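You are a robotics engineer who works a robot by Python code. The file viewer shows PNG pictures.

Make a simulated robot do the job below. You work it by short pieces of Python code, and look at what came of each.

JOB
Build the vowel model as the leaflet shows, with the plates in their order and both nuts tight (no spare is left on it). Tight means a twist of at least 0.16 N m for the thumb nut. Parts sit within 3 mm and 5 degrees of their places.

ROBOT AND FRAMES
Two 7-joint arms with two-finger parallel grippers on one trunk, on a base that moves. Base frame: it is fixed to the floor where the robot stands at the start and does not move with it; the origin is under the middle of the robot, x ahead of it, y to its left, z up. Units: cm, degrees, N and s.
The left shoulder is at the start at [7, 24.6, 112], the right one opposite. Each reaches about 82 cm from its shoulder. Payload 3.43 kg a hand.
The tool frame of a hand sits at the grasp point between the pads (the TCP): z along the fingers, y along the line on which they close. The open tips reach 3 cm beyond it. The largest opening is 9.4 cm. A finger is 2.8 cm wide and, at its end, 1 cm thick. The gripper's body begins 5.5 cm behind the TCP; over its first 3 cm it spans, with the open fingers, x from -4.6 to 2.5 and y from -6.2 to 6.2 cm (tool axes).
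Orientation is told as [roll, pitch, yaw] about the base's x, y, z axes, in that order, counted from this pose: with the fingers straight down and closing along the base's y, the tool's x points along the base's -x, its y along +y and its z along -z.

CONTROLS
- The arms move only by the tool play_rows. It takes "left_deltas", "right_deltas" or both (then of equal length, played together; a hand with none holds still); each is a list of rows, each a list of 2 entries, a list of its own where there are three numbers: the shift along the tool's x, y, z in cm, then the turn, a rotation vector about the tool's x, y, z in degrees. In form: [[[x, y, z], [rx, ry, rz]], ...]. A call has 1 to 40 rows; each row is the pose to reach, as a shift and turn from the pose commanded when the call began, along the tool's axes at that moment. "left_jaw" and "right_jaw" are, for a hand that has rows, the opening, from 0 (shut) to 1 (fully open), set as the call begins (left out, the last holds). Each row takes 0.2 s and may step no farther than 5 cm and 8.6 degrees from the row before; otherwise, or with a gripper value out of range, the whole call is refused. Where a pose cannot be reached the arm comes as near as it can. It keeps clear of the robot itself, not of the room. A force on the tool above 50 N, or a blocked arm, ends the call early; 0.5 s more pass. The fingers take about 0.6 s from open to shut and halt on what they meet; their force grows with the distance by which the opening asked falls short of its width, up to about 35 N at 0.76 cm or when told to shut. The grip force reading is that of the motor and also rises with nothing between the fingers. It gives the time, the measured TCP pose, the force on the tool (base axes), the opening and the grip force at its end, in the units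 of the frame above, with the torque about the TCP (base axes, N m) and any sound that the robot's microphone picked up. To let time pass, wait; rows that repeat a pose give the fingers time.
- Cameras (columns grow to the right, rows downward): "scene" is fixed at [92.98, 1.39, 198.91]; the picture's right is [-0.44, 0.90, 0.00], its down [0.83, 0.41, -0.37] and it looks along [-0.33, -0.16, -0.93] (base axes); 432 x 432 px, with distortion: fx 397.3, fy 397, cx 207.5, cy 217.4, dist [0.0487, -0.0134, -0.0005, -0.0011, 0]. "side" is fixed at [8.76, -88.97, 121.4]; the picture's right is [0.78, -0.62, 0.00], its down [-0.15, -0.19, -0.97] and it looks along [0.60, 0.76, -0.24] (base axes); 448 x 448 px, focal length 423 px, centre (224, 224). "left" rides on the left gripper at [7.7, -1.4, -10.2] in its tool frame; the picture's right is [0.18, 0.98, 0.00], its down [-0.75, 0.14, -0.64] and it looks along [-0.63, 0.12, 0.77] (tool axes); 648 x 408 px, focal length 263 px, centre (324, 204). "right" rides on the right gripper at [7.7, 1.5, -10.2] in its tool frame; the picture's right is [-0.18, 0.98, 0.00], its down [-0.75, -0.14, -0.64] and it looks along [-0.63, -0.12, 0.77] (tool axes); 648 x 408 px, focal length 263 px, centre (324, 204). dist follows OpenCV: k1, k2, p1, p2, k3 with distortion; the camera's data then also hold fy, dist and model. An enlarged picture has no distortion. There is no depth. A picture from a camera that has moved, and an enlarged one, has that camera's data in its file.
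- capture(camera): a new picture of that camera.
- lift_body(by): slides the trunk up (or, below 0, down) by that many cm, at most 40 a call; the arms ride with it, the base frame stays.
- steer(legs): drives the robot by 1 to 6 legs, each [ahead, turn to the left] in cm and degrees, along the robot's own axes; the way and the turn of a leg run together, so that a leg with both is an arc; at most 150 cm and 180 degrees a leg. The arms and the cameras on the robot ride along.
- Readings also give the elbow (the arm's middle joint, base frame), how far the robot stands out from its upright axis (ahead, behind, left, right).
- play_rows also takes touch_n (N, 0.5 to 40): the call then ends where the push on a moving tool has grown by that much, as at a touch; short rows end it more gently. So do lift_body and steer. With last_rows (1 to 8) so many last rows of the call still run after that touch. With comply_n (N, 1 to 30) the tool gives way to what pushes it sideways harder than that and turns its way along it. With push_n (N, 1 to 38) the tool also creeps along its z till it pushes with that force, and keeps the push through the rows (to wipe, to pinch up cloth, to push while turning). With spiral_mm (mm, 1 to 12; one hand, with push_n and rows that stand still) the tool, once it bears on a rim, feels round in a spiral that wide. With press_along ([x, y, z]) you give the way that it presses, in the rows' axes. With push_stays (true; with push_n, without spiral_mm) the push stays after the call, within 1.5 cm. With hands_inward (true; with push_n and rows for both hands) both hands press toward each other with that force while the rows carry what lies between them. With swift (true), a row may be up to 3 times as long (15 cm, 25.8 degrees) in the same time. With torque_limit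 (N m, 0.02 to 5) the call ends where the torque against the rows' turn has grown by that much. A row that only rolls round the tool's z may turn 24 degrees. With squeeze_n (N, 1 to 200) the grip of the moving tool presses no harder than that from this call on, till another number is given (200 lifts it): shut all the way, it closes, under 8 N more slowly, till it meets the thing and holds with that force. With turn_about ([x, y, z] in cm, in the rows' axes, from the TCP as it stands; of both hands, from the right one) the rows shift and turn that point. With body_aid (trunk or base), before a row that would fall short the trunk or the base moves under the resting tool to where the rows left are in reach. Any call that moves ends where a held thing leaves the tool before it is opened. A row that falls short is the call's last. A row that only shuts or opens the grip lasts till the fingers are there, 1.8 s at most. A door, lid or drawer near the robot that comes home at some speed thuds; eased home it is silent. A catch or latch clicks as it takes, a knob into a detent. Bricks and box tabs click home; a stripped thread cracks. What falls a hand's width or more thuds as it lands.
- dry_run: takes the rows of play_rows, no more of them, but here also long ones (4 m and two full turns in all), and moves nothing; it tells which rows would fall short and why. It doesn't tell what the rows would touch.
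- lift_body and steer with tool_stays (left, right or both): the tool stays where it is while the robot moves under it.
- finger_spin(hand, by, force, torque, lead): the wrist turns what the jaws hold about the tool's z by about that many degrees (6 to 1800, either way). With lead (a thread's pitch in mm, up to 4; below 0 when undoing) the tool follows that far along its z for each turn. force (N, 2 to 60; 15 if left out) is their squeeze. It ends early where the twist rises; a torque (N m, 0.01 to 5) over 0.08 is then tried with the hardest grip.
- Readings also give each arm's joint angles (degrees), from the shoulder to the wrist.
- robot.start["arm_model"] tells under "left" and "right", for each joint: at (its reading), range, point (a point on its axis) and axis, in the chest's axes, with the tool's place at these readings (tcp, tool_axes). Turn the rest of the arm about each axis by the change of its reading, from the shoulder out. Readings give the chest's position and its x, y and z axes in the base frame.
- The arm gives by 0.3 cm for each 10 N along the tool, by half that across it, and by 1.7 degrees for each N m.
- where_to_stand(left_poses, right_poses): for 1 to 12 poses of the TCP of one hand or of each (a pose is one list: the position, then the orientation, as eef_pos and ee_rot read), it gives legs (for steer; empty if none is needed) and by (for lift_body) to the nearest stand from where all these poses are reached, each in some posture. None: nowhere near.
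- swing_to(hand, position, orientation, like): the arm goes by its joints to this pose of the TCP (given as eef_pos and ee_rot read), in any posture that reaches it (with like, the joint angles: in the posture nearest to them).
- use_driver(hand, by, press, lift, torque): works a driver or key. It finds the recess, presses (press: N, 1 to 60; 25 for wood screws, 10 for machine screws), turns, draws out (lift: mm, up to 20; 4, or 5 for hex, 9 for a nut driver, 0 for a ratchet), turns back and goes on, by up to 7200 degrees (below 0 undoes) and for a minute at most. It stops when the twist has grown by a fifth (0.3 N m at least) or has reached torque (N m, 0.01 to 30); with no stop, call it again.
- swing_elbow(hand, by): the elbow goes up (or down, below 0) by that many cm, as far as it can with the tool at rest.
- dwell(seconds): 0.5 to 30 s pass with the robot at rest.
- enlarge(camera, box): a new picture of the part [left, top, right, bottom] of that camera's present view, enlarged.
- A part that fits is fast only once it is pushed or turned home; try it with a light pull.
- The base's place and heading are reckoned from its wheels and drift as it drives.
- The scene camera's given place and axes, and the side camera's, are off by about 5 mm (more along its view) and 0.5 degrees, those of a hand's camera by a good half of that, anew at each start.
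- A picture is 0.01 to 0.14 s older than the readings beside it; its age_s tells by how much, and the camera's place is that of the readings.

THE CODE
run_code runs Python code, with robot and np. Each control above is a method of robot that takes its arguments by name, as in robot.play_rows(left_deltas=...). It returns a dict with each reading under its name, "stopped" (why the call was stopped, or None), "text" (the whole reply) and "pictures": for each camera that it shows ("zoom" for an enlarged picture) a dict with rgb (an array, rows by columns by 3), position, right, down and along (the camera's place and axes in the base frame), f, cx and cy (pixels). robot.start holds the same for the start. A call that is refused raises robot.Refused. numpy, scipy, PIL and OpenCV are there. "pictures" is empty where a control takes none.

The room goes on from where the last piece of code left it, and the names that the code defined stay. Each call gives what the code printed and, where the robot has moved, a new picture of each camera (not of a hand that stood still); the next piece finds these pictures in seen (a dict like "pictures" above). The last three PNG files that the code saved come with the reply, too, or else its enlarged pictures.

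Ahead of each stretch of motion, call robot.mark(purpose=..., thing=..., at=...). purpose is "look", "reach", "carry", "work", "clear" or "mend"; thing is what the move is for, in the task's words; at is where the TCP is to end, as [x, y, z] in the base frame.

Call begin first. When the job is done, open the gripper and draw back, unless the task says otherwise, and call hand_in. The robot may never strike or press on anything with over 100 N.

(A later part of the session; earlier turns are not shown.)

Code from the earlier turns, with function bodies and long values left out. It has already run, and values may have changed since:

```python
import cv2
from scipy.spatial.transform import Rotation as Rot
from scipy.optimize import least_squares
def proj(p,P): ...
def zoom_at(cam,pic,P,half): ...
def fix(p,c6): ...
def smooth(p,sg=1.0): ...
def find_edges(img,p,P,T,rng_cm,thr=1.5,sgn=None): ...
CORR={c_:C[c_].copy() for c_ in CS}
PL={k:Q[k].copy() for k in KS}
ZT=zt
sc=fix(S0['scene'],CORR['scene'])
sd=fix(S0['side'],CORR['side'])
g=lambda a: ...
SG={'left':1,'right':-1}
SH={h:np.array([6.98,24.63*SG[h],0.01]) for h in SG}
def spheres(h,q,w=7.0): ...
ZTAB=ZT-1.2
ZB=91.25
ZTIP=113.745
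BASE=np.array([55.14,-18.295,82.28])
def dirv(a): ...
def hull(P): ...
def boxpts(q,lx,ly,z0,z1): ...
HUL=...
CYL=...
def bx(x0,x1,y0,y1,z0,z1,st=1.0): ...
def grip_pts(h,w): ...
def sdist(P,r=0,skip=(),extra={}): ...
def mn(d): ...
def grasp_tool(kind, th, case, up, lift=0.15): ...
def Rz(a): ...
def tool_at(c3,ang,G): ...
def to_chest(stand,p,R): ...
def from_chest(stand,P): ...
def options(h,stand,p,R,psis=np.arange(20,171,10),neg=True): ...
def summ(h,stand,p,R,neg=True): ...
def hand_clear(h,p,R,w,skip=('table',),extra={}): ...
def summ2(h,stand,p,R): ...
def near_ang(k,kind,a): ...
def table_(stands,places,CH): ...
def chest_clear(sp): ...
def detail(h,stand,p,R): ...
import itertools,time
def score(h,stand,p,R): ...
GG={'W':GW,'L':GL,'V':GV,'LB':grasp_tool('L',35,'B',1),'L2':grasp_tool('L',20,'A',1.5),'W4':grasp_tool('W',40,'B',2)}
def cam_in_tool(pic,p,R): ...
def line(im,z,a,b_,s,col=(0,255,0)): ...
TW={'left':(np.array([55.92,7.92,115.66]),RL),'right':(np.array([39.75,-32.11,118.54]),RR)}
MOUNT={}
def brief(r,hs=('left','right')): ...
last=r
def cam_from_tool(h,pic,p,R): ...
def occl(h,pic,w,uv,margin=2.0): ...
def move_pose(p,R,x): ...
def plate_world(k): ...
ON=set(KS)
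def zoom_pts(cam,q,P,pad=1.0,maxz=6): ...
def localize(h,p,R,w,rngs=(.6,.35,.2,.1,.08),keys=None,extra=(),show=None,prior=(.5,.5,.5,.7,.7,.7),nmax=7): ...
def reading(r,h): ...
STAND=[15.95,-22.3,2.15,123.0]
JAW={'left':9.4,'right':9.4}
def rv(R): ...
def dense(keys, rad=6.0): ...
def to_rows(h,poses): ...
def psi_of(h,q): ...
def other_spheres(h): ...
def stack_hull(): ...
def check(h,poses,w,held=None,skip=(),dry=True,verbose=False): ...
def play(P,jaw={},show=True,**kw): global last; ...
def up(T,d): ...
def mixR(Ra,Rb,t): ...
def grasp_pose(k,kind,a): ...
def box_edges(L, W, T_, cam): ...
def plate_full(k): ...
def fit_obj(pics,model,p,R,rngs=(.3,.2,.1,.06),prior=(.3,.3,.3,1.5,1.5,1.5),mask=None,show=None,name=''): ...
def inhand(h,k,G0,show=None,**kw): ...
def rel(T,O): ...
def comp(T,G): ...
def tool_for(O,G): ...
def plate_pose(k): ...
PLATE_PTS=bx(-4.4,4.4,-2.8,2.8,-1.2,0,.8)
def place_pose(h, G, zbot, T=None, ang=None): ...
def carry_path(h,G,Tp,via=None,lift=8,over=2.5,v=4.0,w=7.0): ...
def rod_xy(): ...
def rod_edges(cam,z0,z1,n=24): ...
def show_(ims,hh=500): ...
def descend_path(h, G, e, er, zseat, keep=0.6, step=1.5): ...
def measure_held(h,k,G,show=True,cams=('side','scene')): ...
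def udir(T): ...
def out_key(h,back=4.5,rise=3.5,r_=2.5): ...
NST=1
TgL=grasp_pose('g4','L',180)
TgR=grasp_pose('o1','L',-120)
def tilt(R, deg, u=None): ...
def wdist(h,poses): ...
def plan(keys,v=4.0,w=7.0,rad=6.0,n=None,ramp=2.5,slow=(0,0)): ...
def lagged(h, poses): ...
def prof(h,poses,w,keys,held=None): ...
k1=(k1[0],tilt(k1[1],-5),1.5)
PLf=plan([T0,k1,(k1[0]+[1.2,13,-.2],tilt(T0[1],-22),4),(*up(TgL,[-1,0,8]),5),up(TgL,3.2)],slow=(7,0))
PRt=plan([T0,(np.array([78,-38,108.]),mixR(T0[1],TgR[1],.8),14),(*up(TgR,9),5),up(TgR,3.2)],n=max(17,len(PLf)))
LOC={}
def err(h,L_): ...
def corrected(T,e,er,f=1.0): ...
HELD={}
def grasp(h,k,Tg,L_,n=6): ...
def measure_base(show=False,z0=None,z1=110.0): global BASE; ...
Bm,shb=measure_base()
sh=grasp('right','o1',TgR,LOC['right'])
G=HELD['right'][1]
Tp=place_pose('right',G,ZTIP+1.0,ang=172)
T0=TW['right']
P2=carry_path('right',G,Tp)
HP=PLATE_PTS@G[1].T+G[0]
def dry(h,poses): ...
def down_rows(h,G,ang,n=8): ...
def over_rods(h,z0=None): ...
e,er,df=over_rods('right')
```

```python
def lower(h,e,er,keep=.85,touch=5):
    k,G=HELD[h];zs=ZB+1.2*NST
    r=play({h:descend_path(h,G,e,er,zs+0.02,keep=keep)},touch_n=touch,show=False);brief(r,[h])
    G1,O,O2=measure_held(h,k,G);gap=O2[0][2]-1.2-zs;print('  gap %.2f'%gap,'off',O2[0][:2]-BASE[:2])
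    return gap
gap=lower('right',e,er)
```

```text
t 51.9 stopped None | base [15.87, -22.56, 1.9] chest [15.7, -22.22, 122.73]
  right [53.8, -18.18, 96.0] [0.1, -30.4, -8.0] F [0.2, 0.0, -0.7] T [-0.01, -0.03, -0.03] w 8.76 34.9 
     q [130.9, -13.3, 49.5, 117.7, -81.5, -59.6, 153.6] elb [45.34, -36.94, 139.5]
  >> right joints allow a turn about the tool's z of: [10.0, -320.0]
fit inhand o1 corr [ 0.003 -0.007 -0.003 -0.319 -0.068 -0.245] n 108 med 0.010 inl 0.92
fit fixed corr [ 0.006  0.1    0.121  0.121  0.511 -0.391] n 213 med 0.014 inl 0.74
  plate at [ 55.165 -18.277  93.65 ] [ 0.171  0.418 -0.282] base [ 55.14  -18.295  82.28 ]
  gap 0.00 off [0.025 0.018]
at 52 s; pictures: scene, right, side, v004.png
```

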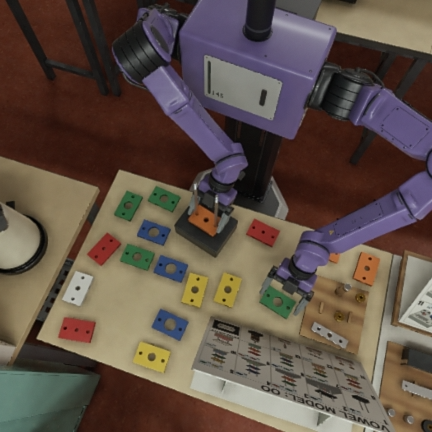

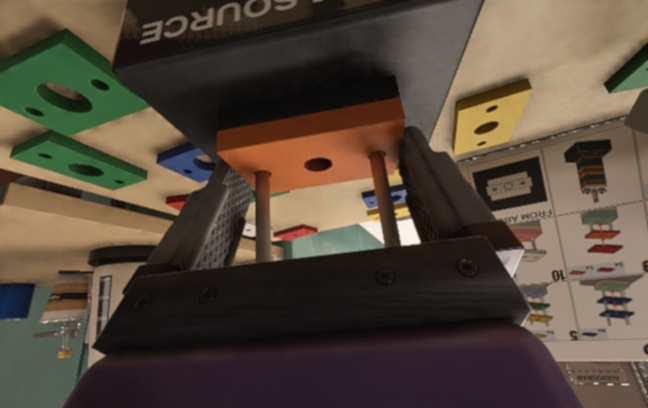

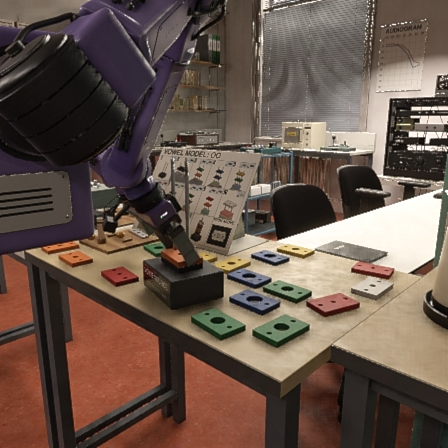

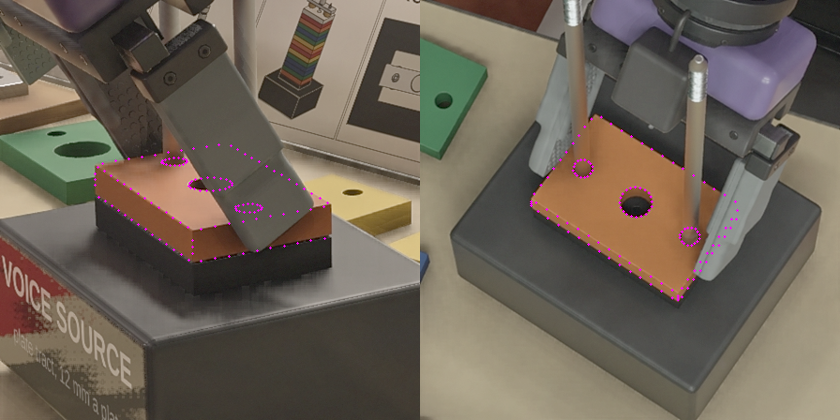

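```python
NST=2
GG['W']=grasp_tool('W',55,'B',0.6,lift=0.2)
TgR=grasp_pose('b1','W',-90);T0=TW['right'];k1=out_key('right',4.4,3.0,1.5)
PRt=plan([T0,k1,(k1[0]+[1.5,-15,1.5],mixR(T0[1],TgR[1],.35),5),(*up(TgR,[-1,-2,7.5]),4),up(TgR,3.2)],slow=(7,0))
prof('right',PRt,9.4,['rodR','rodL','stack','base']);print(wdist('right',PRt))
check('right',PRt,9.4,skip=('table',),verbose=True)
print(hand_clear('right',*TgR,7.0,extra={k:hull(boxpts(PL[k],8.8,5.6,ZTAB,ZT)) for k in ON if k!='b1'}))
```

```text
rodR [1.2, 1.2, 1.2, 1.3, 2.3, 2.5, 1.5, -0.2, 0.3, 2.1, 3.2, 4.4, 5.5, 6.7, 7.9, 9.1, 10.3, 11.5, 11.7, 11.3, 10.6, 10.3]
   rodL [1.1, 1.1, 1.1, 1.2, 1.8, 1.5, 1.9, 4.1, 6.4, 8.2, 9.6, 10.7, 11.7, 12.6, 13.5, 14.4, 15.5, 16.5, 17.6, 17.5, 16.8, 16.4]
   stack [0.2, 0.2, 0.2, 0.5, 1.5, 2.1, 2.8, 3.3, 3.8, 4.2, 4.4, 4.4, 4.5, 4.7, 5.2, 5.6, 6.0, 6.6, 7.2, 8.7, 8.9, 8.4]
   base [1.3, 1.5, 2.0, 2.9, 3.7, 4.2, 4.2, 4.3, 5.6, 6.6, 6.7, 6.3, 5.9, 5.4, 4.8, 4.6, 4.5, 4.5, 4.5, 5.6, 5.9, 5.4]
[38 37 36 35 34 32 30 28 28 28 29 30 32 33 35 37 38 40 42 44 46 46]
0 [ 53.77  -18.164  95.994] 150 [131 -14  50 118 -81 -60 154] (6.47, 'rodR')
1 [ 52.89  -18.045  96.599] 150 [132 -14  51 119 -80 -61 155] (7.32, 'rodR')
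2 [ 51.565 -17.867  97.511] 150 [134 -14  54 121 -78 -62 156] (np.float64(6.14), 'chest')
3 [ 50.188 -17.826  98.483] 150 [136 -13  56 123 -76 -63 157] (np.float64(4.86), 'chest')
4 [ 49.787 -19.542  99.061] 150 [138  -9  55 127 -77 -59 157] (np.float64(5.15), 'chest')
5 [ 50.042 -22.088  99.316] 150 [139  -3  52 131 -79 -53 156] (np.float64(6.31), 'chest')
6 [ 50.311 -24.783  99.585] 150 [141   4  47 135 -80 -46 154] (7.02, 'rodR')
7 [ 50.581 -27.479  99.855] 150 [144  10  41 138 -80 -38 149] (7.72, 'rodR')
8 [ 51.017 -29.699  99.973] 140 [140  23  39 139 -80 -42 144] (9.03, 'rodR')
9 [ 51.704 -31.206  99.863] 130 [135  35  39 139 -77 -46 139] (10.33, 'rodR')
10 [ 52.539 -32.291  99.618] 130 [137  38  35 137 -72 -41 131] (11.68, 'rodR')
11 [ 53.474 -33.091  99.282] 130 [137  40  31 134 -64 -37 123] (13.12, 'rodR')
12 [ 54.483 -33.683  98.88 ] 130 [137  42  28 131 -54 -35 113] (14.22, 'rodR')
13 [ 55.547 -34.114  98.426] 130 [135  43  27 127 -43 -33 104] (15.1, 'rodR')
14 [ 56.634 -34.482  97.953] 130 [133  44  26 124 -31 -33  95] (16.32, 'rodR')
15 [ 57.72  -34.851  97.479] 130 [130  45  25 120 -20 -35  88] (17.09, 'base')
16 [ 58.807 -35.22   97.006] 130 [127  46  25 116 -10 -37  82] (15.98, 'base')
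17 [ 59.917 -35.542  96.433] 130 [124  47  26 112   0 -39  77] (15.2, 'lamp')
18 [ 61.1   -35.718  95.544] 130 [119  47  27 107   8 -42  74] (13.02, 'lamp')
19 [ 62.47  -35.467  93.765] 130 [112  46  30 102  16 -45  72] (11.17, 'lamp')
20 [ 63.226 -34.607  91.591] 130 [106  44  33  97  18 -45  70] (10.91, 'lamp')
21 [ 63.323 -34.413  91.174] 130 [105  44  34  97  19 -45  69] (10.96, 'lamp')
check right 22 rows; hand (0.17, 'stack', 0) held None arm (np.float64(4.86), 'chest', 3, 150) other 16.7 psi 150 -> 130 [105  44  34  97  19 -45  69]
  dry: every row is in reach
(1.08, 'g3')
at 52 s; pictures: scene, side
```

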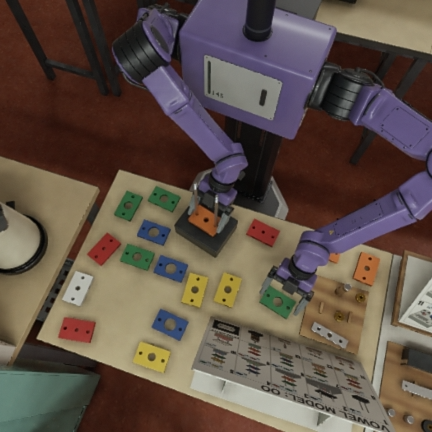

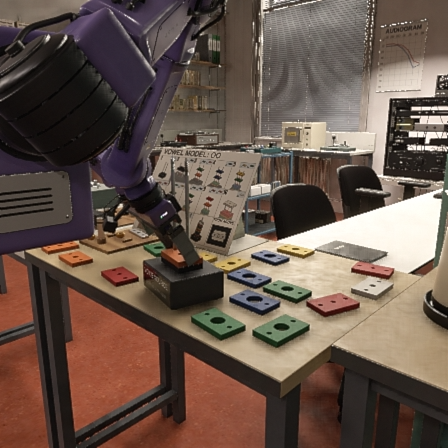

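```python
def all_obst(skip=()):
    ex={**HUL,**stack_hull()}
    for k in ON: ex['p_'+k]=hull(boxpts(PL[k],8.8,5.6,ZTAB,ZT))
    return {k:np.unique(np.round(v,5),axis=0) for k,v in ex.items() if k not in skip}
def clear_series(P0,poses,EX,skip=()):
    Rs=np.array([R for p,R in poses]);ps=np.array([p for p,R in poses]);P=(np.einsum('nij,mj->nmi',Rs,P0)+ps[:,None,:]).astype(np.float32)
    out={};rad=np.linalg.norm(P0,axis=1).max()+4
    for k,Eq in EX.items():
        near=(ps@Eq[:,:3].T+Eq[:,3]).max(1)<(rad if not k.startswith('p_') else 13);d=np.full(len(ps),9.)
        if near.any(): Eq=Eq.astype(np.float32);d[near]=(P[near]@Eq[:,:3].T+Eq[:,3]).max(2).min(1)
        out[k]=d
    for k,(x_,y_,rr,zt_) in CYL.items():
        if k in skip: continue
        dr=np.hypot(P[...,0]-x_,P[...,1]-y_)-rr;dz=P[...,2]-zt_
        out[k]=np.where((dr>0)&(dz>0),np.hypot(dr,dz),np.maximum(dr,dz)).min(1)
    return out
def coarse_pts(h,w,held=None):
    Fg,Bd=grip_pts(h,w);P=np.vstack([Fg[np.abs(Fg[:,0])>1.3][::2],Fg[Fg[:,2]>2.9],Bd[::4],[[4.6*np.cos(a),4.6*np.sin(a),-19] for a in np.arange(0,6.2,.8)]])
    return P if held is None else np.vstack([P,held[::2]])
def search(h,keys,free,w,held=None,margin=2.2,iters=260,slow=(0,0),sig=1.5,v=4.0,skip=(),seed=0,dmin=27.5):
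    EX=all_obst(skip);P0=coarse_pts(h,w,held);rng=np.random.default_rng(seed);OS=other_spheres(h)
    e0=clear_series(P0,[keys[0][:2],keys[-1][:2]],EX,skip)
    def build(x):
        ks=list(keys)
        for j,i in enumerate(free): ks[i]=(keys[i][0]+x[j,:3],Rot.from_rotvec(np.radians(x[j,3:]*4)).as_matrix()@keys[i][1],*keys[i][2:])
        return ks
    def cost(x):
        D,Rm=dense(build(x));d=np.diff(D,axis=0);L_=np.sqrt((np.linalg.norm(d[:,:3],axis=1)/4)**2+(np.linalg.norm(d[:,3:],axis=1)/7)**2)
        s=np.concatenate([[0],np.cumsum(L_+1e-9)]);u=np.linspace(0,s[-1],44);V=np.stack([np.interp(u,s,D[:,i]) for i in range(6)],1)
        Rs=Rot.from_rotvec(np.radians(V[:,3:])).as_matrix()@Rm;ps=list(zip(V[:,:3],Rs));C=clear_series(P0,ps,EX,skip);pen=0
        d0=np.linalg.norm(V[:,:3]-V[0,:3],axis=1);d1=np.linalg.norm(V[:,:3]-V[-1,:3],axis=1)
        for k,c_ in C.items():
            need=np.minimum(margin,np.minimum(e0[k][0]-.05+.3*np.maximum(0,d0-(2.5 if k[:3]=='rod' else 0)),e0[k][1]-.05+.3*d1));pen+=np.maximum(0,need-c_).sum()
        W=V[:,:3]-19*Rs[:,:,2];wd=np.linalg.norm((W-[STAND[0],STAND[1],STAND[3]])@Rz(STAND[2])-SH[h],axis=1)
        pen+=.5*np.maximum(0,dmin-wd).sum()+np.maximum(0,wd-max(61,wd[0],wd[-1])).sum()
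        for Pq,rr in((V[:,:3],7),(W,6),(V[:,:3]-9*Rs[:,:,2],9)): pen+=.3*np.maximum(0,rr+3-(np.linalg.norm(Pq[:,None]-OS[None,:,:3],axis=2)-OS[:,3]).min(1)).sum()
        return s[-1]+4*pen+.03*(x**2).sum(),pen
    x=np.zeros((len(free),6));c_,pen=cost(x)
    for it in range(iters):
        if pen<1e-3 and it>40: break
        dx=rng.normal(size=x.shape)*sig*(1-.8*it/iters)*(rng.random(x.shape)<.35);c2,p2=cost(x+dx)
        if c2<c_: x=x+dx;c_,pen=c2,p2
    P=plan(build(x),slow=slow,v=v);C=clear_series(np.vstack(grip_pts(h,w)+((held,) if held is not None else())),lagged(h,P),EX,skip)
    print('search pen %.2f rows %d wd %d..%d'%(pen,len(P),wdist(h,P).min(),wdist(h,P).max()))
    for k,c_ in C.items():
        if c_.min()<margin and(k[:3]=='rod' or c_[8:-6].min()<1.2 if len(c_)>15 else True): print('  ',k,[round(float(c_[i:i+4].min()),1) for i in range(0,len(c_),4)])
    return P
t0=time.time()
PRt=search('right',[T0,k1,(k1[0]+[0,-14,1.5],mixR(T0[1],TgR[1],.18),5),(*up(TgR,[-1,-2,7.5]),4),up(TgR,3.2)],[1,2,3],9.4,slow=(7,0))
print(time.time()-t0);check('right',PRt,9.4,skip=('table',))
```

```text
search pen 0.54 rows 23 wd 28..46
   stack [0.2, 0.2, 0.2, 0.4, 1.5, 2.8, 4.1, 4.2, 4.7, 5.0, 4.9, 4.5, 4.2, 4.0, 4.1, 4.5, 4.9, 5.4, 6.4, 7.7, 9.1, 8.8, 8.4]
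   rodR [1.2, 1.1, 1.1, 1.3, 2.3, 3.8, 5.7, 4.2, 2.3, 2.1, 2.7, 3.6, 4.0, 4.7, 5.7, 6.8, 7.8, 9.7, 11.4, 11.7, 11.2, 10.6, 10.3]
   rodL [1.1, 1.1, 1.1, 1.3, 2.3, 3.8, 4.7, 4.5, 5.1, 7.1, 8.8, 9.6, 10.4, 11.0, 11.7, 12.6, 13.7, 15.0, 16.3, 17.4, 17.4, 16.7, 16.4]
3.686230182647705
check right 23 rows; hand (0.18, 'stack', 0) held None arm (np.float64(1.99), 'chest', 5, 150) other 16.7 psi 150 -> 120 [ 97  50  45  97   3 -45  80]
  dry: every row is in reach
at 52 s; pictures: scene, side
```

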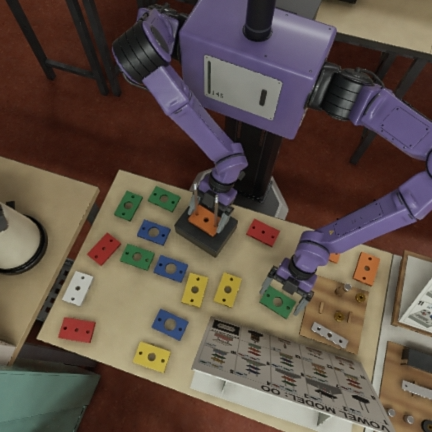

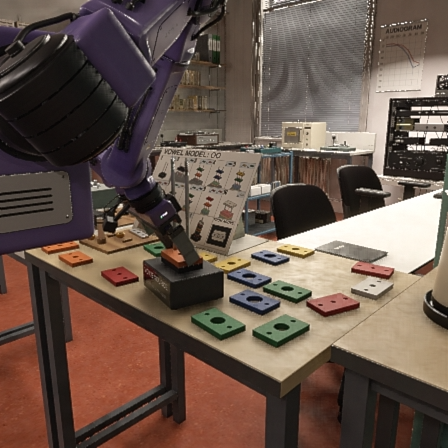

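```python
L3=lambda T:[round(float(a),1) for a in T[0]]
def release(h,name,w,P):
    robot.mark(purpose='clear',thing=name,at=L3(P[min(4,len(P)-1)]))
    r=play({h:[TW[h]]},jaw={h:w},show=False);HELD.pop(h,None)
release('right','orange plate',9.4,PRt)
robot.mark(purpose='reach',thing='blue plate',at=L3(TgR))
r=play({'right':PRt})
LOC['right']=localize('right',*TW['right'],9.4)
LOC['left']=localize('left',*TW['left'],9.4)
robot.mark(purpose='reach',thing='green plate',at=L3(TgL))
sh=grasp('left','g4',TgL,LOC['left'])
def carry_plan(h,ang,via=None,over=2.6,lift=7,**kw):
    k,G=HELD[h];Tp=place_pose(h,G,ZTIP+1.0,ang=ang);T0=TW[h];HP=PLATE_PTS@G[1].T+G[0]
    d=T0[0]-Tp[0];d[2]=0;dist=np.linalg.norm(d);d/=dist
    via=via or (Tp[0]+d*max(min(dist*.6,dist-2),13)+[0,0,over+1],mixR(T0[1],Tp[1],.65),12)
    P=search(h,[T0,(*up(T0,lift),4),via,(Tp[0]+d*1.0+[0,0,over],Tp[1],3),Tp],[2],JAW[h],held=HP,**kw)
    check(h,P,JAW[h],held=HP,skip=('table',),dry=False);ok=dry(h,P+down_rows(h,G,ang))
    return P,ok
P2,ok=carry_plan('left',172)
Bm,shb=measure_base();print(Bm);show_(sh+shb,300)
```

```text
reading - target right [-0.243 -0.257  0.246] [ 0.1    0.01  -0.124] psi 111
t 57.4 stopped None | base [15.87, -22.56, 1.9] chest [15.7, -22.25, 122.74]
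  right [63.08, -34.67, 91.42] [0.0, 55.1, -84.5] F [-0.3, -0.1, -0.2] T [-0.03, 0.01, -0.02] w 9.41 0.0 
     q [88.2, 54.6, 58.2, 96.5, -10.1, -47.7, 90.5] elb [42.86, -68.34, 120.35]
  >> right joints allow a turn about the tool's z of: [120.0, -300.0]
loc right ['b1', 'b2'] corr [ 0.191 -0.013  0.26   0.06   0.207  0.309] n 190 med 0.009 inl 0.91
loc left ['g4', 'y2', 'y1', 'b3', 'r2'] corr [-0.001  0.064  0.018 -0.067  0.047  0.19 ] n 462 med 0.009 inl 0.97
grip 8.73 35.2 [0.6, -0.7, -0.5]
fit inhand g4 corr [-0.021 -0.013 -0.016 -0.124  0.192  0.112] n 108 med 0.006 inl 0.99
  in hand [ 0.186 -0.013  2.518]
search pen 0.00 rows 16 wd 31..38
   rodR [26.0, 26.0, 25.7, 24.8, 23.3, 21.7, 20.1, 18.4, 16.3, 13.9, 11.4, 8.3, 5.2, 3.3, 2.0, 1.2]
   rodL [19.6, 19.6, 19.3, 18.4, 17.0, 15.4, 13.7, 12.0, 10.0, 7.7, 5.5, 3.3, 2.8, 3.1, 2.0, 1.2]
check left 16 rows; hand (1.55, 'rodL', 15) held (1.01, 'rodR', 15) arm (5.51, 'easel', 1, 130) other 17.4 psi 125 -> 140 [152  26  64 130 -55 -70 104]
fit base corr [-0.009 -0.014  0.    -0.    -0.     0.002] n 190 med 0.013 inl 0.78
[ 55.131 -18.309  82.282]
at 60 s; pictures: scene, right, left, side, v005.png
```

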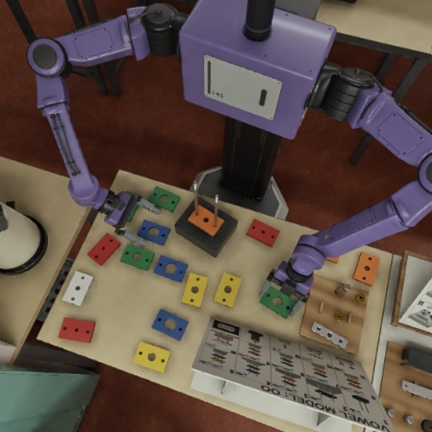

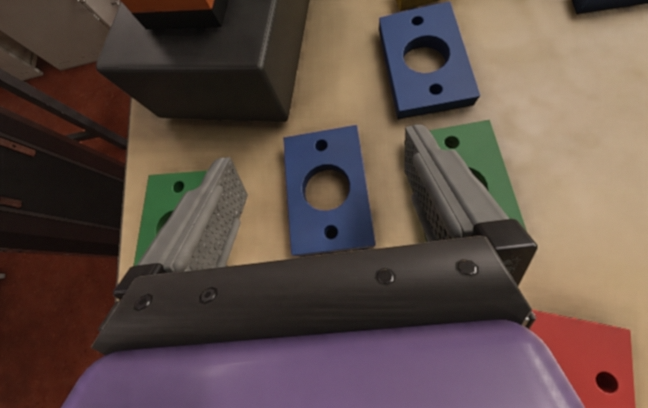

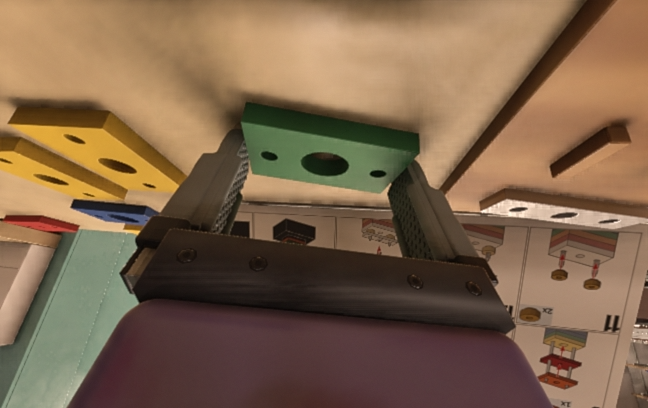

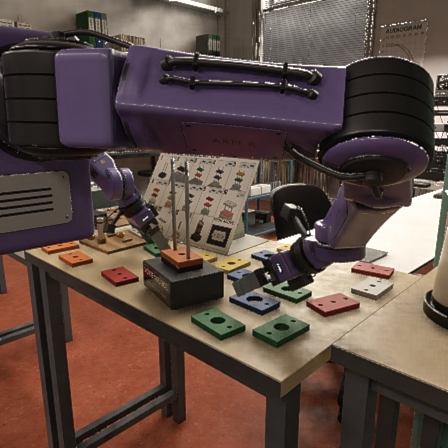

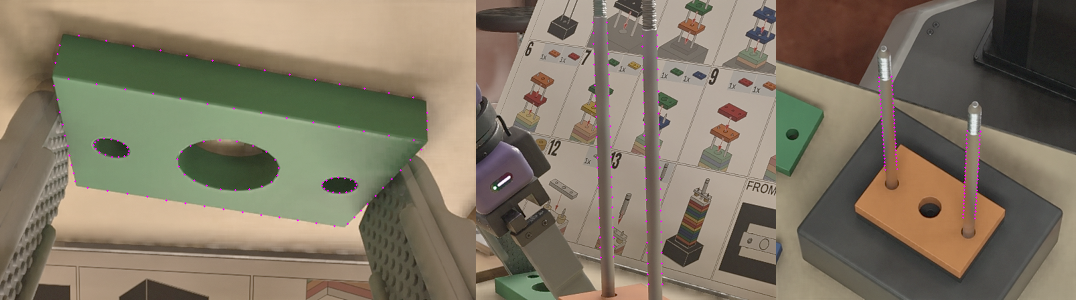

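```python
def free_view(pic,P):
    for h in SG:
        sp=other_spheres('left' if h=='right' else 'right')[:-5];o_=pic['position'];d=P-o_;L_=np.linalg.norm(d);d=d/L_
        t=np.clip((sp[:,:3]-o_)@d,0,L_-6)
        if (np.linalg.norm(sp[:,:3]-o_-t[:,None]*d,axis=1)-sp[:,3]).min()<1.2: return False
    return True
def over_rods(h,model=None):
    k,G=HELD[h];sh=[];G1=inhand(h,k,G,show=sh);HELD[h]=(k,G1);O=comp(TW[h],G1)
    cam=TW[h][0]+TW[h][1]@MOUNT[h][0]
    L_=localize(h,*TW[h],JAW[h],rngs=(.4,.2,.1,.08),extra=rod_edges(cam,max(104.5,ZB+1.2*NST+1),110) if NST<14 else ())
    O3=comp(L_[:2],G1);cams=[(c_,p_) for c_,p_ in(('side',sd),('scene',sc)) if free_view(p_,O3[0])]
    zs=[fix(zoom_at(c_,p_,O3[0]-[0,0,1.0],6.5),CORR[c_]) for c_,p_ in cams]
    O2=fit_obj(zs,plate_full(k),*O3,show=sh,name=str([c_ for c_,_ in cams]),prior=(.2,.2,.2 if len(cams)==2 else .02,.3,.3,1),rngs=(.2,.1,.06)) if zs else O3
    show_(sh,330)
    e=(O2[0]+O3[0])/2-O[0];er=(rv(O2[1]@O[1].T)+rv(O3[1]@O[1].T))/2;df=np.linalg.norm(O3[0]-O2[0])
    print('  e',e,er,'diff %.2f'%df);return e,er,df
def lower(h,e,er,keep=.85,touch=5):
    k,G=HELD[h];zs=ZB+1.2*NST
    r=play({h:descend_path(h,G,e,er,zs+0.02,keep=keep)},touch_n=touch,show=False);brief(r,[h])
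    O=comp(TW[h],G);O=(O[0]+e*keep,O[1]);sh=[]
    cams=[(c_,p_) for c_,p_ in(('side',sd),('scene',sc)) if free_view(p_,O[0])]
    zz=[fix(zoom_at(c_,p_,O[0]-[0,0,1.0],6.5),CORR[c_]) for c_,p_ in cams]
    G1=inhand(h,k,G,show=sh)
    O2=fit_obj(zz,plate_full(k),*O,show=sh,name=str([c_ for c_,_ in cams]),prior=(.2,.2,.2,.5,.5,1),rngs=(.2,.1,.06)) if zz else O
    show_(sh,330);gap=O2[0][2]-1.2-zs;print('  gap %.2f'%gap,'off',O2[0][:2]-BASE[:2])
    return gap,r
def put(h,name,P,ang,auto=True):
    k,G=HELD[h]
    robot.mark(purpose='carry',thing=name,at=L3(place_pose(h,G,ZB+1.2*NST,ang=ang)))
    r=play({h:P},show=False);print('carried',r['stopped'],r[h+'_joint angles'],r[h+'_gripper_width'])
    assert not r['stopped']
    e,er,df=over_rods(h);put.e=(e,er)
    if auto and df<.12 and np.linalg.norm(e)<.5 and np.abs(er).max()<1.5: return lower(h,e,er)
    print('NOT LOWERED')
put('left','green plate',P2,172);
```

```text
carried None [152.7, 25.7, 62.9, 130.0, -54.6, -68.6, 104.0] 8.73
fit inhand g4 corr [-0.014  0.003  0.006  0.054  0.08  -0.024] n 108 med 0.009 inl 0.99
loc left ['b2', 'y2', 'y1', 'g3', 'r1', 'b3', 'w', 'rod0', 'rod1'] corr [-0.078  0.11  -0.07  -0.059 -0.146  0.08 ] n 736 med 0.010 inl 0.86
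fit ['scene'] corr [-0.103 -0.005 -0.143 -0.866 -1.909  0.282] n 121 med 0.014 inl 0.76
  e [-0.124  0.107 -0.139] [-0.492 -1.1    0.221] diff 0.18
NOT LOWERED
at 64 s; pictures: scene, left, side, v006.png
```

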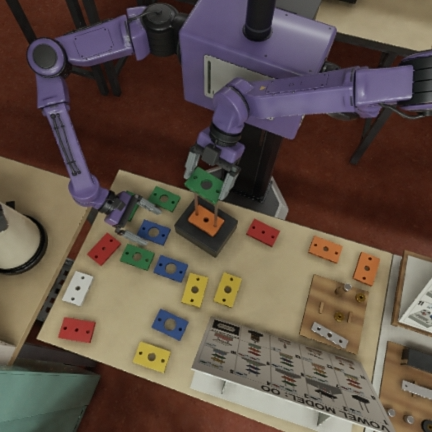

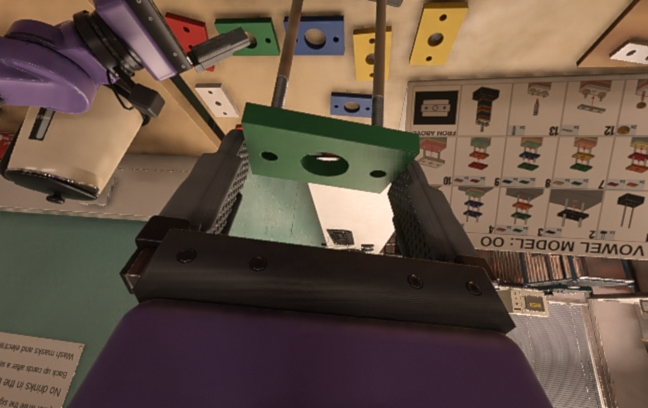

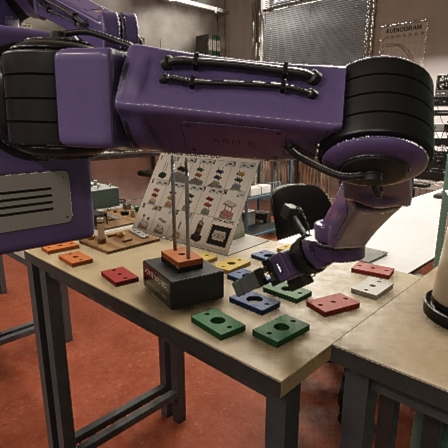

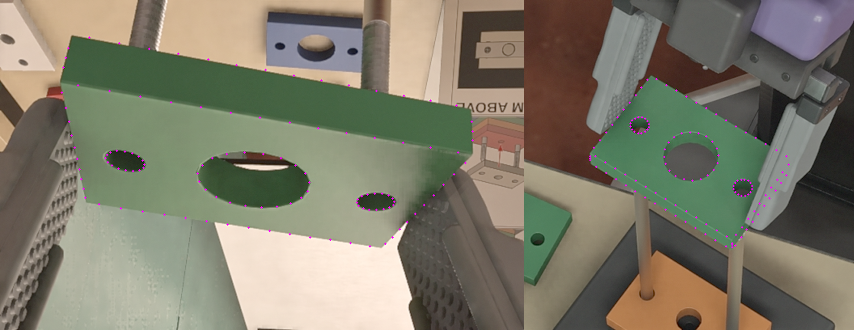

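```python
def fit_obj(pics,model,p,R,rngs=(.3,.2,.1,.06),prior=(.3,.3,.3,1.5,1.5,1.5),mask=None,show=None,name=''):
    x=np.zeros(6);MM=[model(R.T@(q['position']-p)) for q in pics]
    for rg in rngs:
        pp,RR_=move_pose(p,R,x);E=[]
        for i,(q,(P,T)) in enumerate(zip(pics,MM)):
            Pw=P@RR_.T+pp;ok,tg,n,pc=find_edges(smooth(q,1.0 if rg<.25 else 1.6),q,Pw,T@RR_.T,rg,thr=1.5)
            if mask: ok&=~mask(i,q,proj(q,Pw))
            E.append((ok,tg,n,pc))
        def raw(x):
            pp,RR_=move_pose(p,R,x)
            return np.concatenate([(((proj(q,P@RR_.T+pp)-tg)*n).sum(1)/pc)[ok] for q,(P,T),(ok,tg,n,pc) in zip(pics,MM,E)])
        def res(x):
            r=raw(x)/(rg*.25);return np.concatenate([x/prior,np.sign(r)*np.sqrt(np.log1p(r*r))])
        x=least_squares(res,x).x
    pp,RR_=move_pose(p,R,x);e=np.abs(raw(x));fit_obj.q=(np.median(e),(e<.03).mean())
    print('fit',name,'corr',x,'n',len(e),'med %.3f inl %.2f'%fit_obj.q)
    if show is not None:
        for q,(P,T) in zip(pics,MM):
            im=g(q['rgb']).copy()
            for u in proj(q,P@RR_.T+pp): cv2.circle(im,tuple(u.astype(int)),1,(255,0,255),-1)
            show.append(im)
    return pp,RR_
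e,er,df=over_rods('left')
if df<.12 and np.abs(er).max()<1: lower('left',e,er)
```

```text
fit inhand g4 corr [-0.003  0.001  0.001 -0.003 -0.003 -0.008] n 107 med 0.008 inl 0.99
loc left ['b2', 'y2', 'y1', 'g3', 'r1', 'b3', 'w', 'rod0', 'rod1'] corr [-0.079  0.11  -0.072 -0.057 -0.149  0.079] n 736 med 0.010 inl 0.86
fit ['scene'] corr [-0.01   0.017 -0.004  0.086  0.089 -0.039] n 121 med 0.015 inl 0.76
  e [-0.078  0.118 -0.071] [-0.014 -0.104  0.059] diff 0.02
t 73.7 stopped None | base [15.87, -22.56, 1.9] chest [15.71, -22.18, 122.88]
  left [53.85, -18.25, 97.27] [-0.2, -30.4, -7.7] F [1.2, 0.0, -1.0] T [-0.02, 0.0, -0.02] w 8.73 34.7 
     q [129.9, 5.4, 45.4, 131.7, -104.2, -56.0, 140.4] elb [45.35, 4.1, 139.59]
  >> left joints allow a turn about the tool's z of: [150.0, -40.0]
fit inhand g4 corr [-0.002 -0.004  0.001 -0.081 -0.053  0.06 ] n 105 med 0.011 inl 0.91
fit ['side', 'scene'] corr [0.022 0.005 0.035 0.111 0.178 0.038] n 206 med 0.020 inl 0.66
  gap 0.06 off [0.023 0.003]
at 74 s; pictures: scene, left, side, v007.png, v008.png
```

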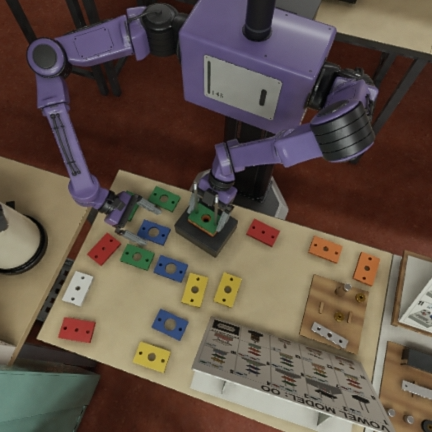

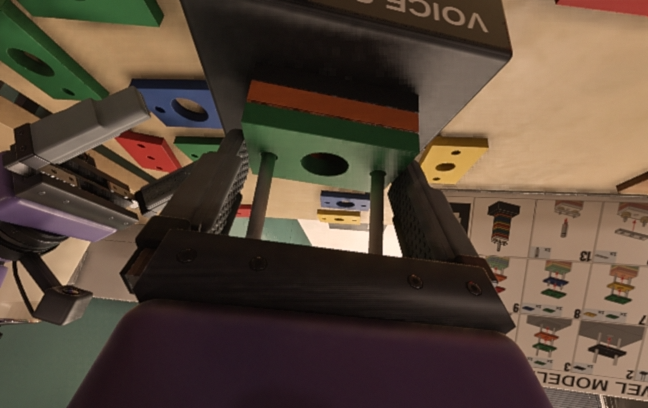

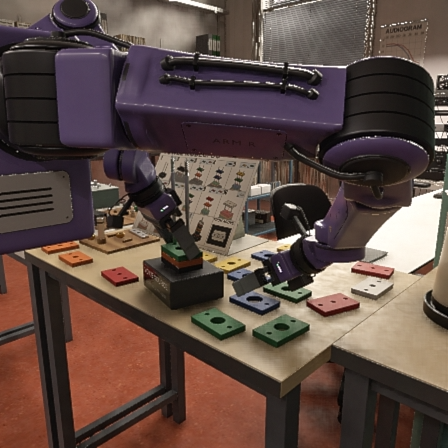

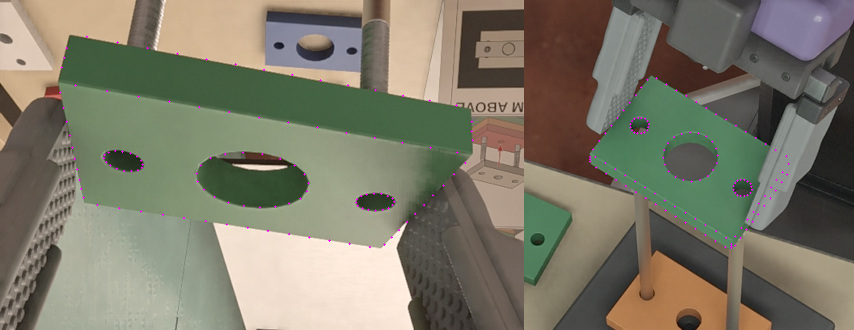

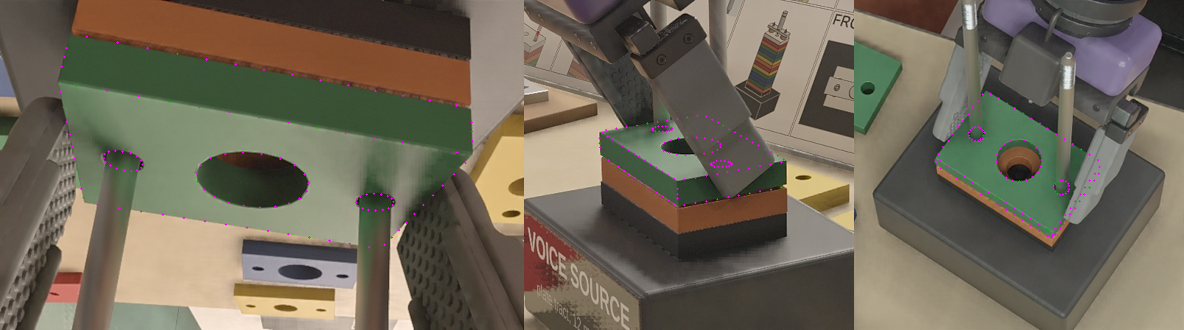

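```python
NST=3
def leave_plan(h,Tg,side,back=4.4,rise=3.0,dt=0,k2=None,w=None,pre=3.2,k3=None,**kw):
    T0=TW[h];k1=out_key(h,back,rise,1.5);k1=(k1[0],tilt(k1[1],dt*.25),1.5)
    k2=k2 or (k1[0]+np.array(side,float),tilt(mixR(T0[1],Tg[1],.3),dt),5)
    P=search(h,[T0,k1,k2,k3 or (*up(Tg,pre+5),4),up(Tg,pre)],[1,2,3],w or 9.4,slow=(7,0),**kw)
    check(h,P,w or 9.4,skip=('table',),dry=False);return P,dry(h,P+[Tg])
TgL=grasp_pose('y2','L',90)
PLf,ok=leave_plan('left',TgL,[1.5,14,0],dt=-18)
assert ok
release('left','green plate',9.4,PLf)
robot.mark(purpose='reach',thing='yellow plate',at=L3(TgL))
r=play({'left':PLf},show=False);brief(r,['left'])
def grasp(h,k,Tg,L_,n=6,w=None):
    e,er=err(h,L_);assert np.linalg.norm(e)<.6 and L_[2][1]>.7,(e,L_[2])
    r=play({h:plan([TW[h],corrected(Tg,e,er*.6)],n=n,ramp=2)},touch_n=5,show=False,jaw={h:w} if w else {})
    if r['stopped']: brief(r,[h]);raise RuntimeError('touch on the way down')
    r=play({h:[TW[h]]},jaw={h:0},show=False);print('grip',r[h+'_gripper_width'],r[h+'_finger_force'],r[h+'_force'])
    sh=[];G=inhand(h,k,rel(Tg,plate_pose(k)),show=sh);print('  in hand',G[0]);ON.discard(k);HELD[h]=(k,G)
    return sh
robot.mark(purpose='reach',thing='blue plate',at=L3(TgR))
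LOC['right']=localize('right',*TW['right'],9.4,prior=(.5,.5,.5,.1,.1,.2))
sh=grasp('right','b1',TgR,LOC['right'],w=7.0)
z=zoom_at('side',sd,[*PL['b1'][:2],86],7)
P2,ok=carry_plan('right',262);show_(sh+[g(z['rgb'])],400)
```

```text
search pen 0.45 rows 19 wd 27..48
   stack [0.1, 0.2, 0.2, 0.9, 1.9, 2.8, 3.0, 3.2, 2.8, 2.6, 2.5, 2.9, 3.6, 4.3, 5.1, 6.0, 6.8, 7.7, 8.1]
   rodR [1.1, 1.1, 1.1, 1.2, 1.7, 2.3, 3.0, 4.8, 7.1, 8.7, 9.7, 10.3, 10.9, 11.6, 12.5, 13.5, 14.6, 15.8, 16.6]
   rodL [1.0, 1.0, 1.0, 1.1, 1.7, 2.3, 2.0, 2.1, 3.3, 3.5, 3.8, 4.1, 4.5, 5.2, 6.2, 7.3, 8.6, 10.0, 10.9]
check left 19 rows; hand (0.15, 'stack', 0) held None arm (6.15, 'rodR', 0, 140) other 9.2 psi 142 -> 120 [102  43  48  90 -33 -47 -56]
t 78.6 stopped None | base [15.87, -22.56, 1.9] chest [15.63, -22.14, 122.99]
  left [68.76, -3.37, 91.67] [0.0, -30.0, -84.6] F [-0.2, -1.0, -0.2] T [0.02, -0.02, -0.04] w 9.42 0.0 
     q [93.8, 47.2, 61.0, 90.0, -43.3, -53.3, -48.8] elb [43.08, 22.79, 123.16]
  >> left joints allow a turn about the tool's z of: [130.0, -280.0]
loc right ['b1', 'b2'] corr [ 0.125 -0.02   0.253  0.014  0.073  0.304] n 190 med 0.010 inl 0.91
grip 5.51 35.0 [-0.2, 0.5, 0.3]
fit inhand b1 corr [ 0.042 -0.016 -0.047  0.23  -0.558 -0.054] n 101 med 0.007 inl 0.88
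  in hand [-0.195 -0.016  2.871]
search pen 4.18 rows 15 wd 31..47
   rodR [7.9, 7.9, 7.9, 8.0, 8.1, 8.3, 8.6, 8.8, 8.1, 6.7, 5.1, 4.3, 3.6, 2.1, 1.2]
   rodL [13.2, 13.2, 13.2, 13.3, 13.4, 13.7, 14.0, 14.2, 13.6, 11.9, 9.1, 6.1, 3.7, 2.1, 1.2]
check right 15 rows; hand (1.71, 'p_g2', 0) held (1.01, 'rodR', 14) arm (9.66, 'table', 0, 110) other 20.0 psi 111 -> 120 [140  47  52 132 -29 -22 151]
at 82 s; pictures: scene, right, left, side, v009.png
```

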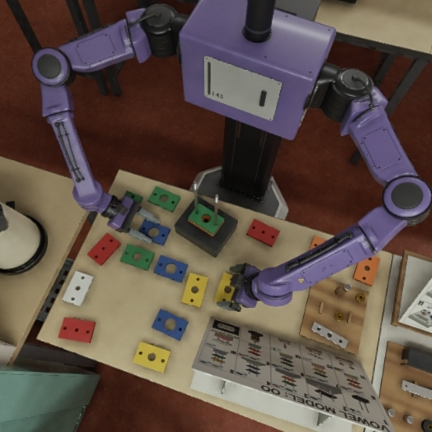

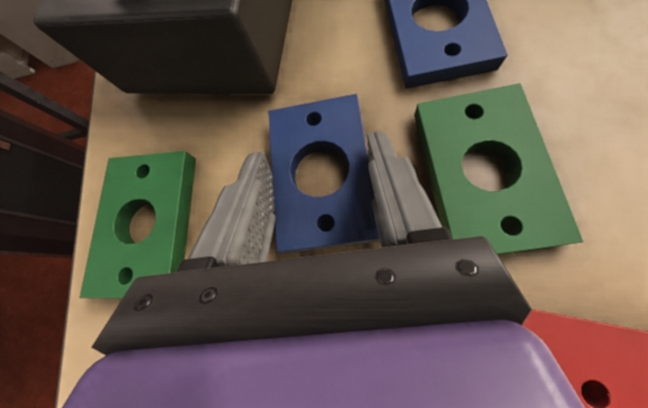

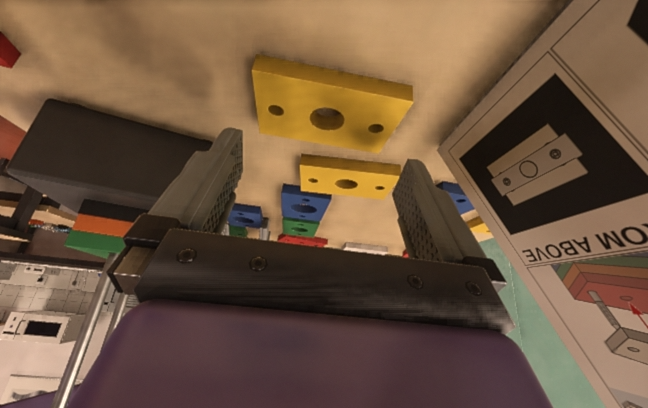

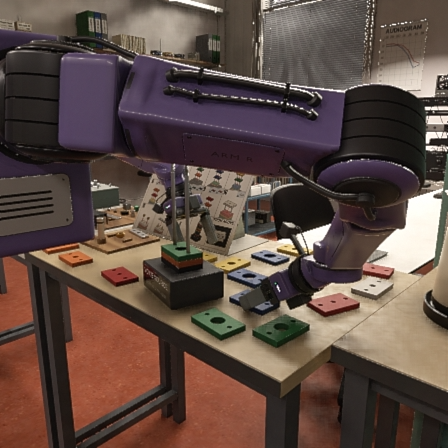

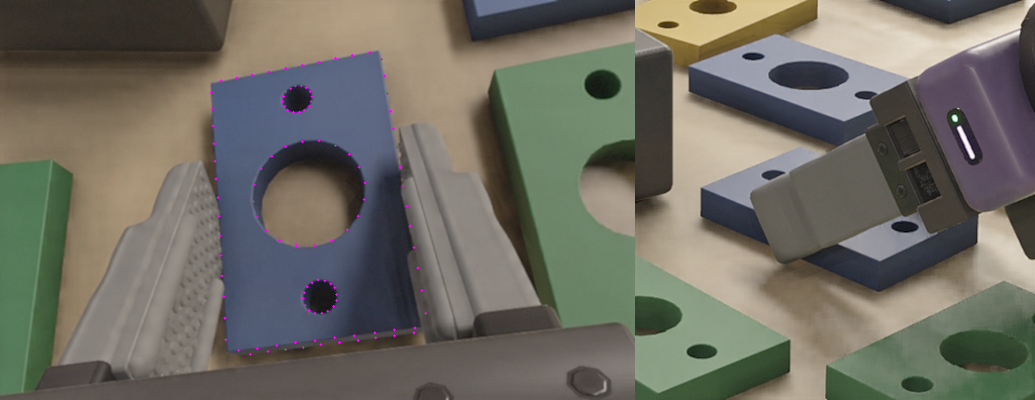

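```python
G=HELD['right'][1]
for z_ in(114.7,105,95):
    print(z_,[(int(a[0]),*[int(b_) for b_ in a[1][[0,4,5,6]]]) for a in options('right',STAND,*place_pose('right',G,z_,ang=262),np.arange(60,141,20)) if a[1][0]>0])
assert ok
put('right','blue plate',P2,262,auto=False);brief(last,['right'])
```

```text
114.7 [(60, 55, -72, -77, -160), (80, 79, -68, -56, -167), (120, 140, -29, -21, 151), (140, 157, 34, -20, 95)]
105 [(120, 127, -45, -7, 147), (140, 142, 78, -15, 37)]
95 [(120, 111, 128, -4, -41), (140, 124, 109, -22, 0)]
carried None [140.5, 47.0, 50.9, 131.4, -26.5, -21.7, 148.5] 5.51
fit inhand b1 corr [-0.021 -0.011  0.041  0.151  0.187  0.182] n 101 med 0.008 inl 0.91
loc right ['r3', 'b3', 'y3', 'o2', 'y1', 'o3', 'y2', 'rod0', 'rod1'] corr [ 0.275 -0.172  0.12   0.252  0.115  0.289] n 621 med 0.009 inl 0.89
fit ['side', 'scene'] corr [ 0.037  0.001  0.076  0.153 -0.095 -0.12 ] n 242 med 0.013 inl 0.75
  e [ 0.278 -0.162  0.168] [0.329 0.067 0.23 ] diff 0.08
NOT LOWERED
t 85.1 stopped None | base [15.87, -22.56, 1.9] chest [15.66, -22.22, 122.65]
  right [54.72, -20.88, 117.88] [-0.2, 55.8, -98.1] F [-0.2, -0.2, -1.4] T [0.0, 0.04, 0.0] w 5.51 34.9 
     q [140.5, 47.0, 50.9, 131.4, -26.5, -21.7, 148.5] elb [39.27, -65.64, 138.19]
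  >> right joints allow a turn about the tool's z of: [100.0, -360.0]
at 85 s; pictures: scene, right, side, v010.png
```

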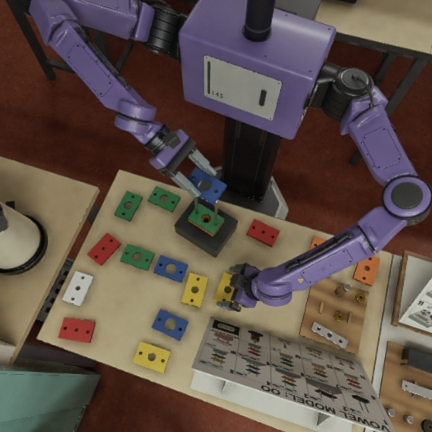

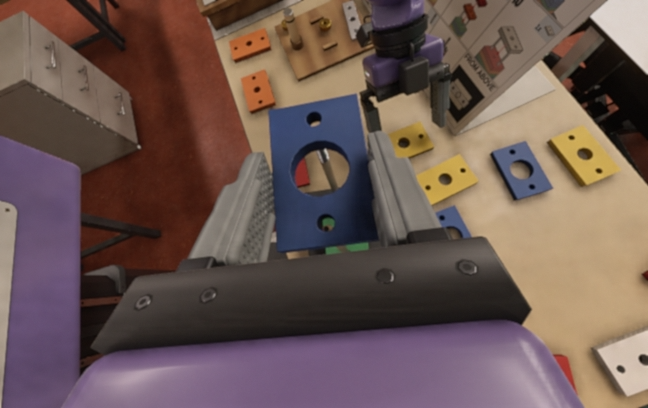

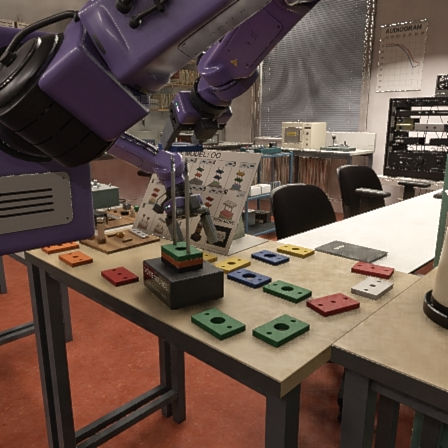

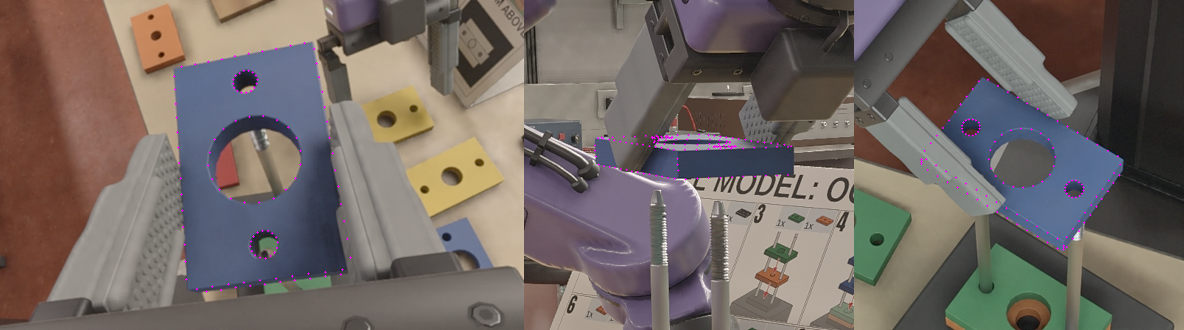

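```python
e,er=put.e
gap,r=lower('right',e+[0.01,0,0.02],er,keep=.9)
```

```text
t 94.0 stopped None | base [15.87, -22.56, 1.9] chest [15.66, -22.17, 122.7]
  right [54.42, -20.47, 97.94] [0.3, 55.2, -98.1] F [0.7, -0.5, 0.1] T [0.01, 0.02, 0.03] w 5.51 34.9 
     q [112.1, 37.3, 40.8, 126.8, -52.5, 6.1, 135.3] elb [47.37, -61.69, 129.7]
  >> right joints allow a turn about the tool's z of: [220.0, -340.0]
fit inhand b1 corr [ 0.06   0.028 -0.095  0.297 -0.599  0.034] n 79 med 0.013 inl 0.73
fit ['side', 'scene'] corr [-0.031  0.065  0.059  0.155  0.345 -0.019] n 222 med 0.021 inl 0.64
  gap 0.08 off [-0.036  0.068]
at 94 s; pictures: scene, right, side, v011.png
```

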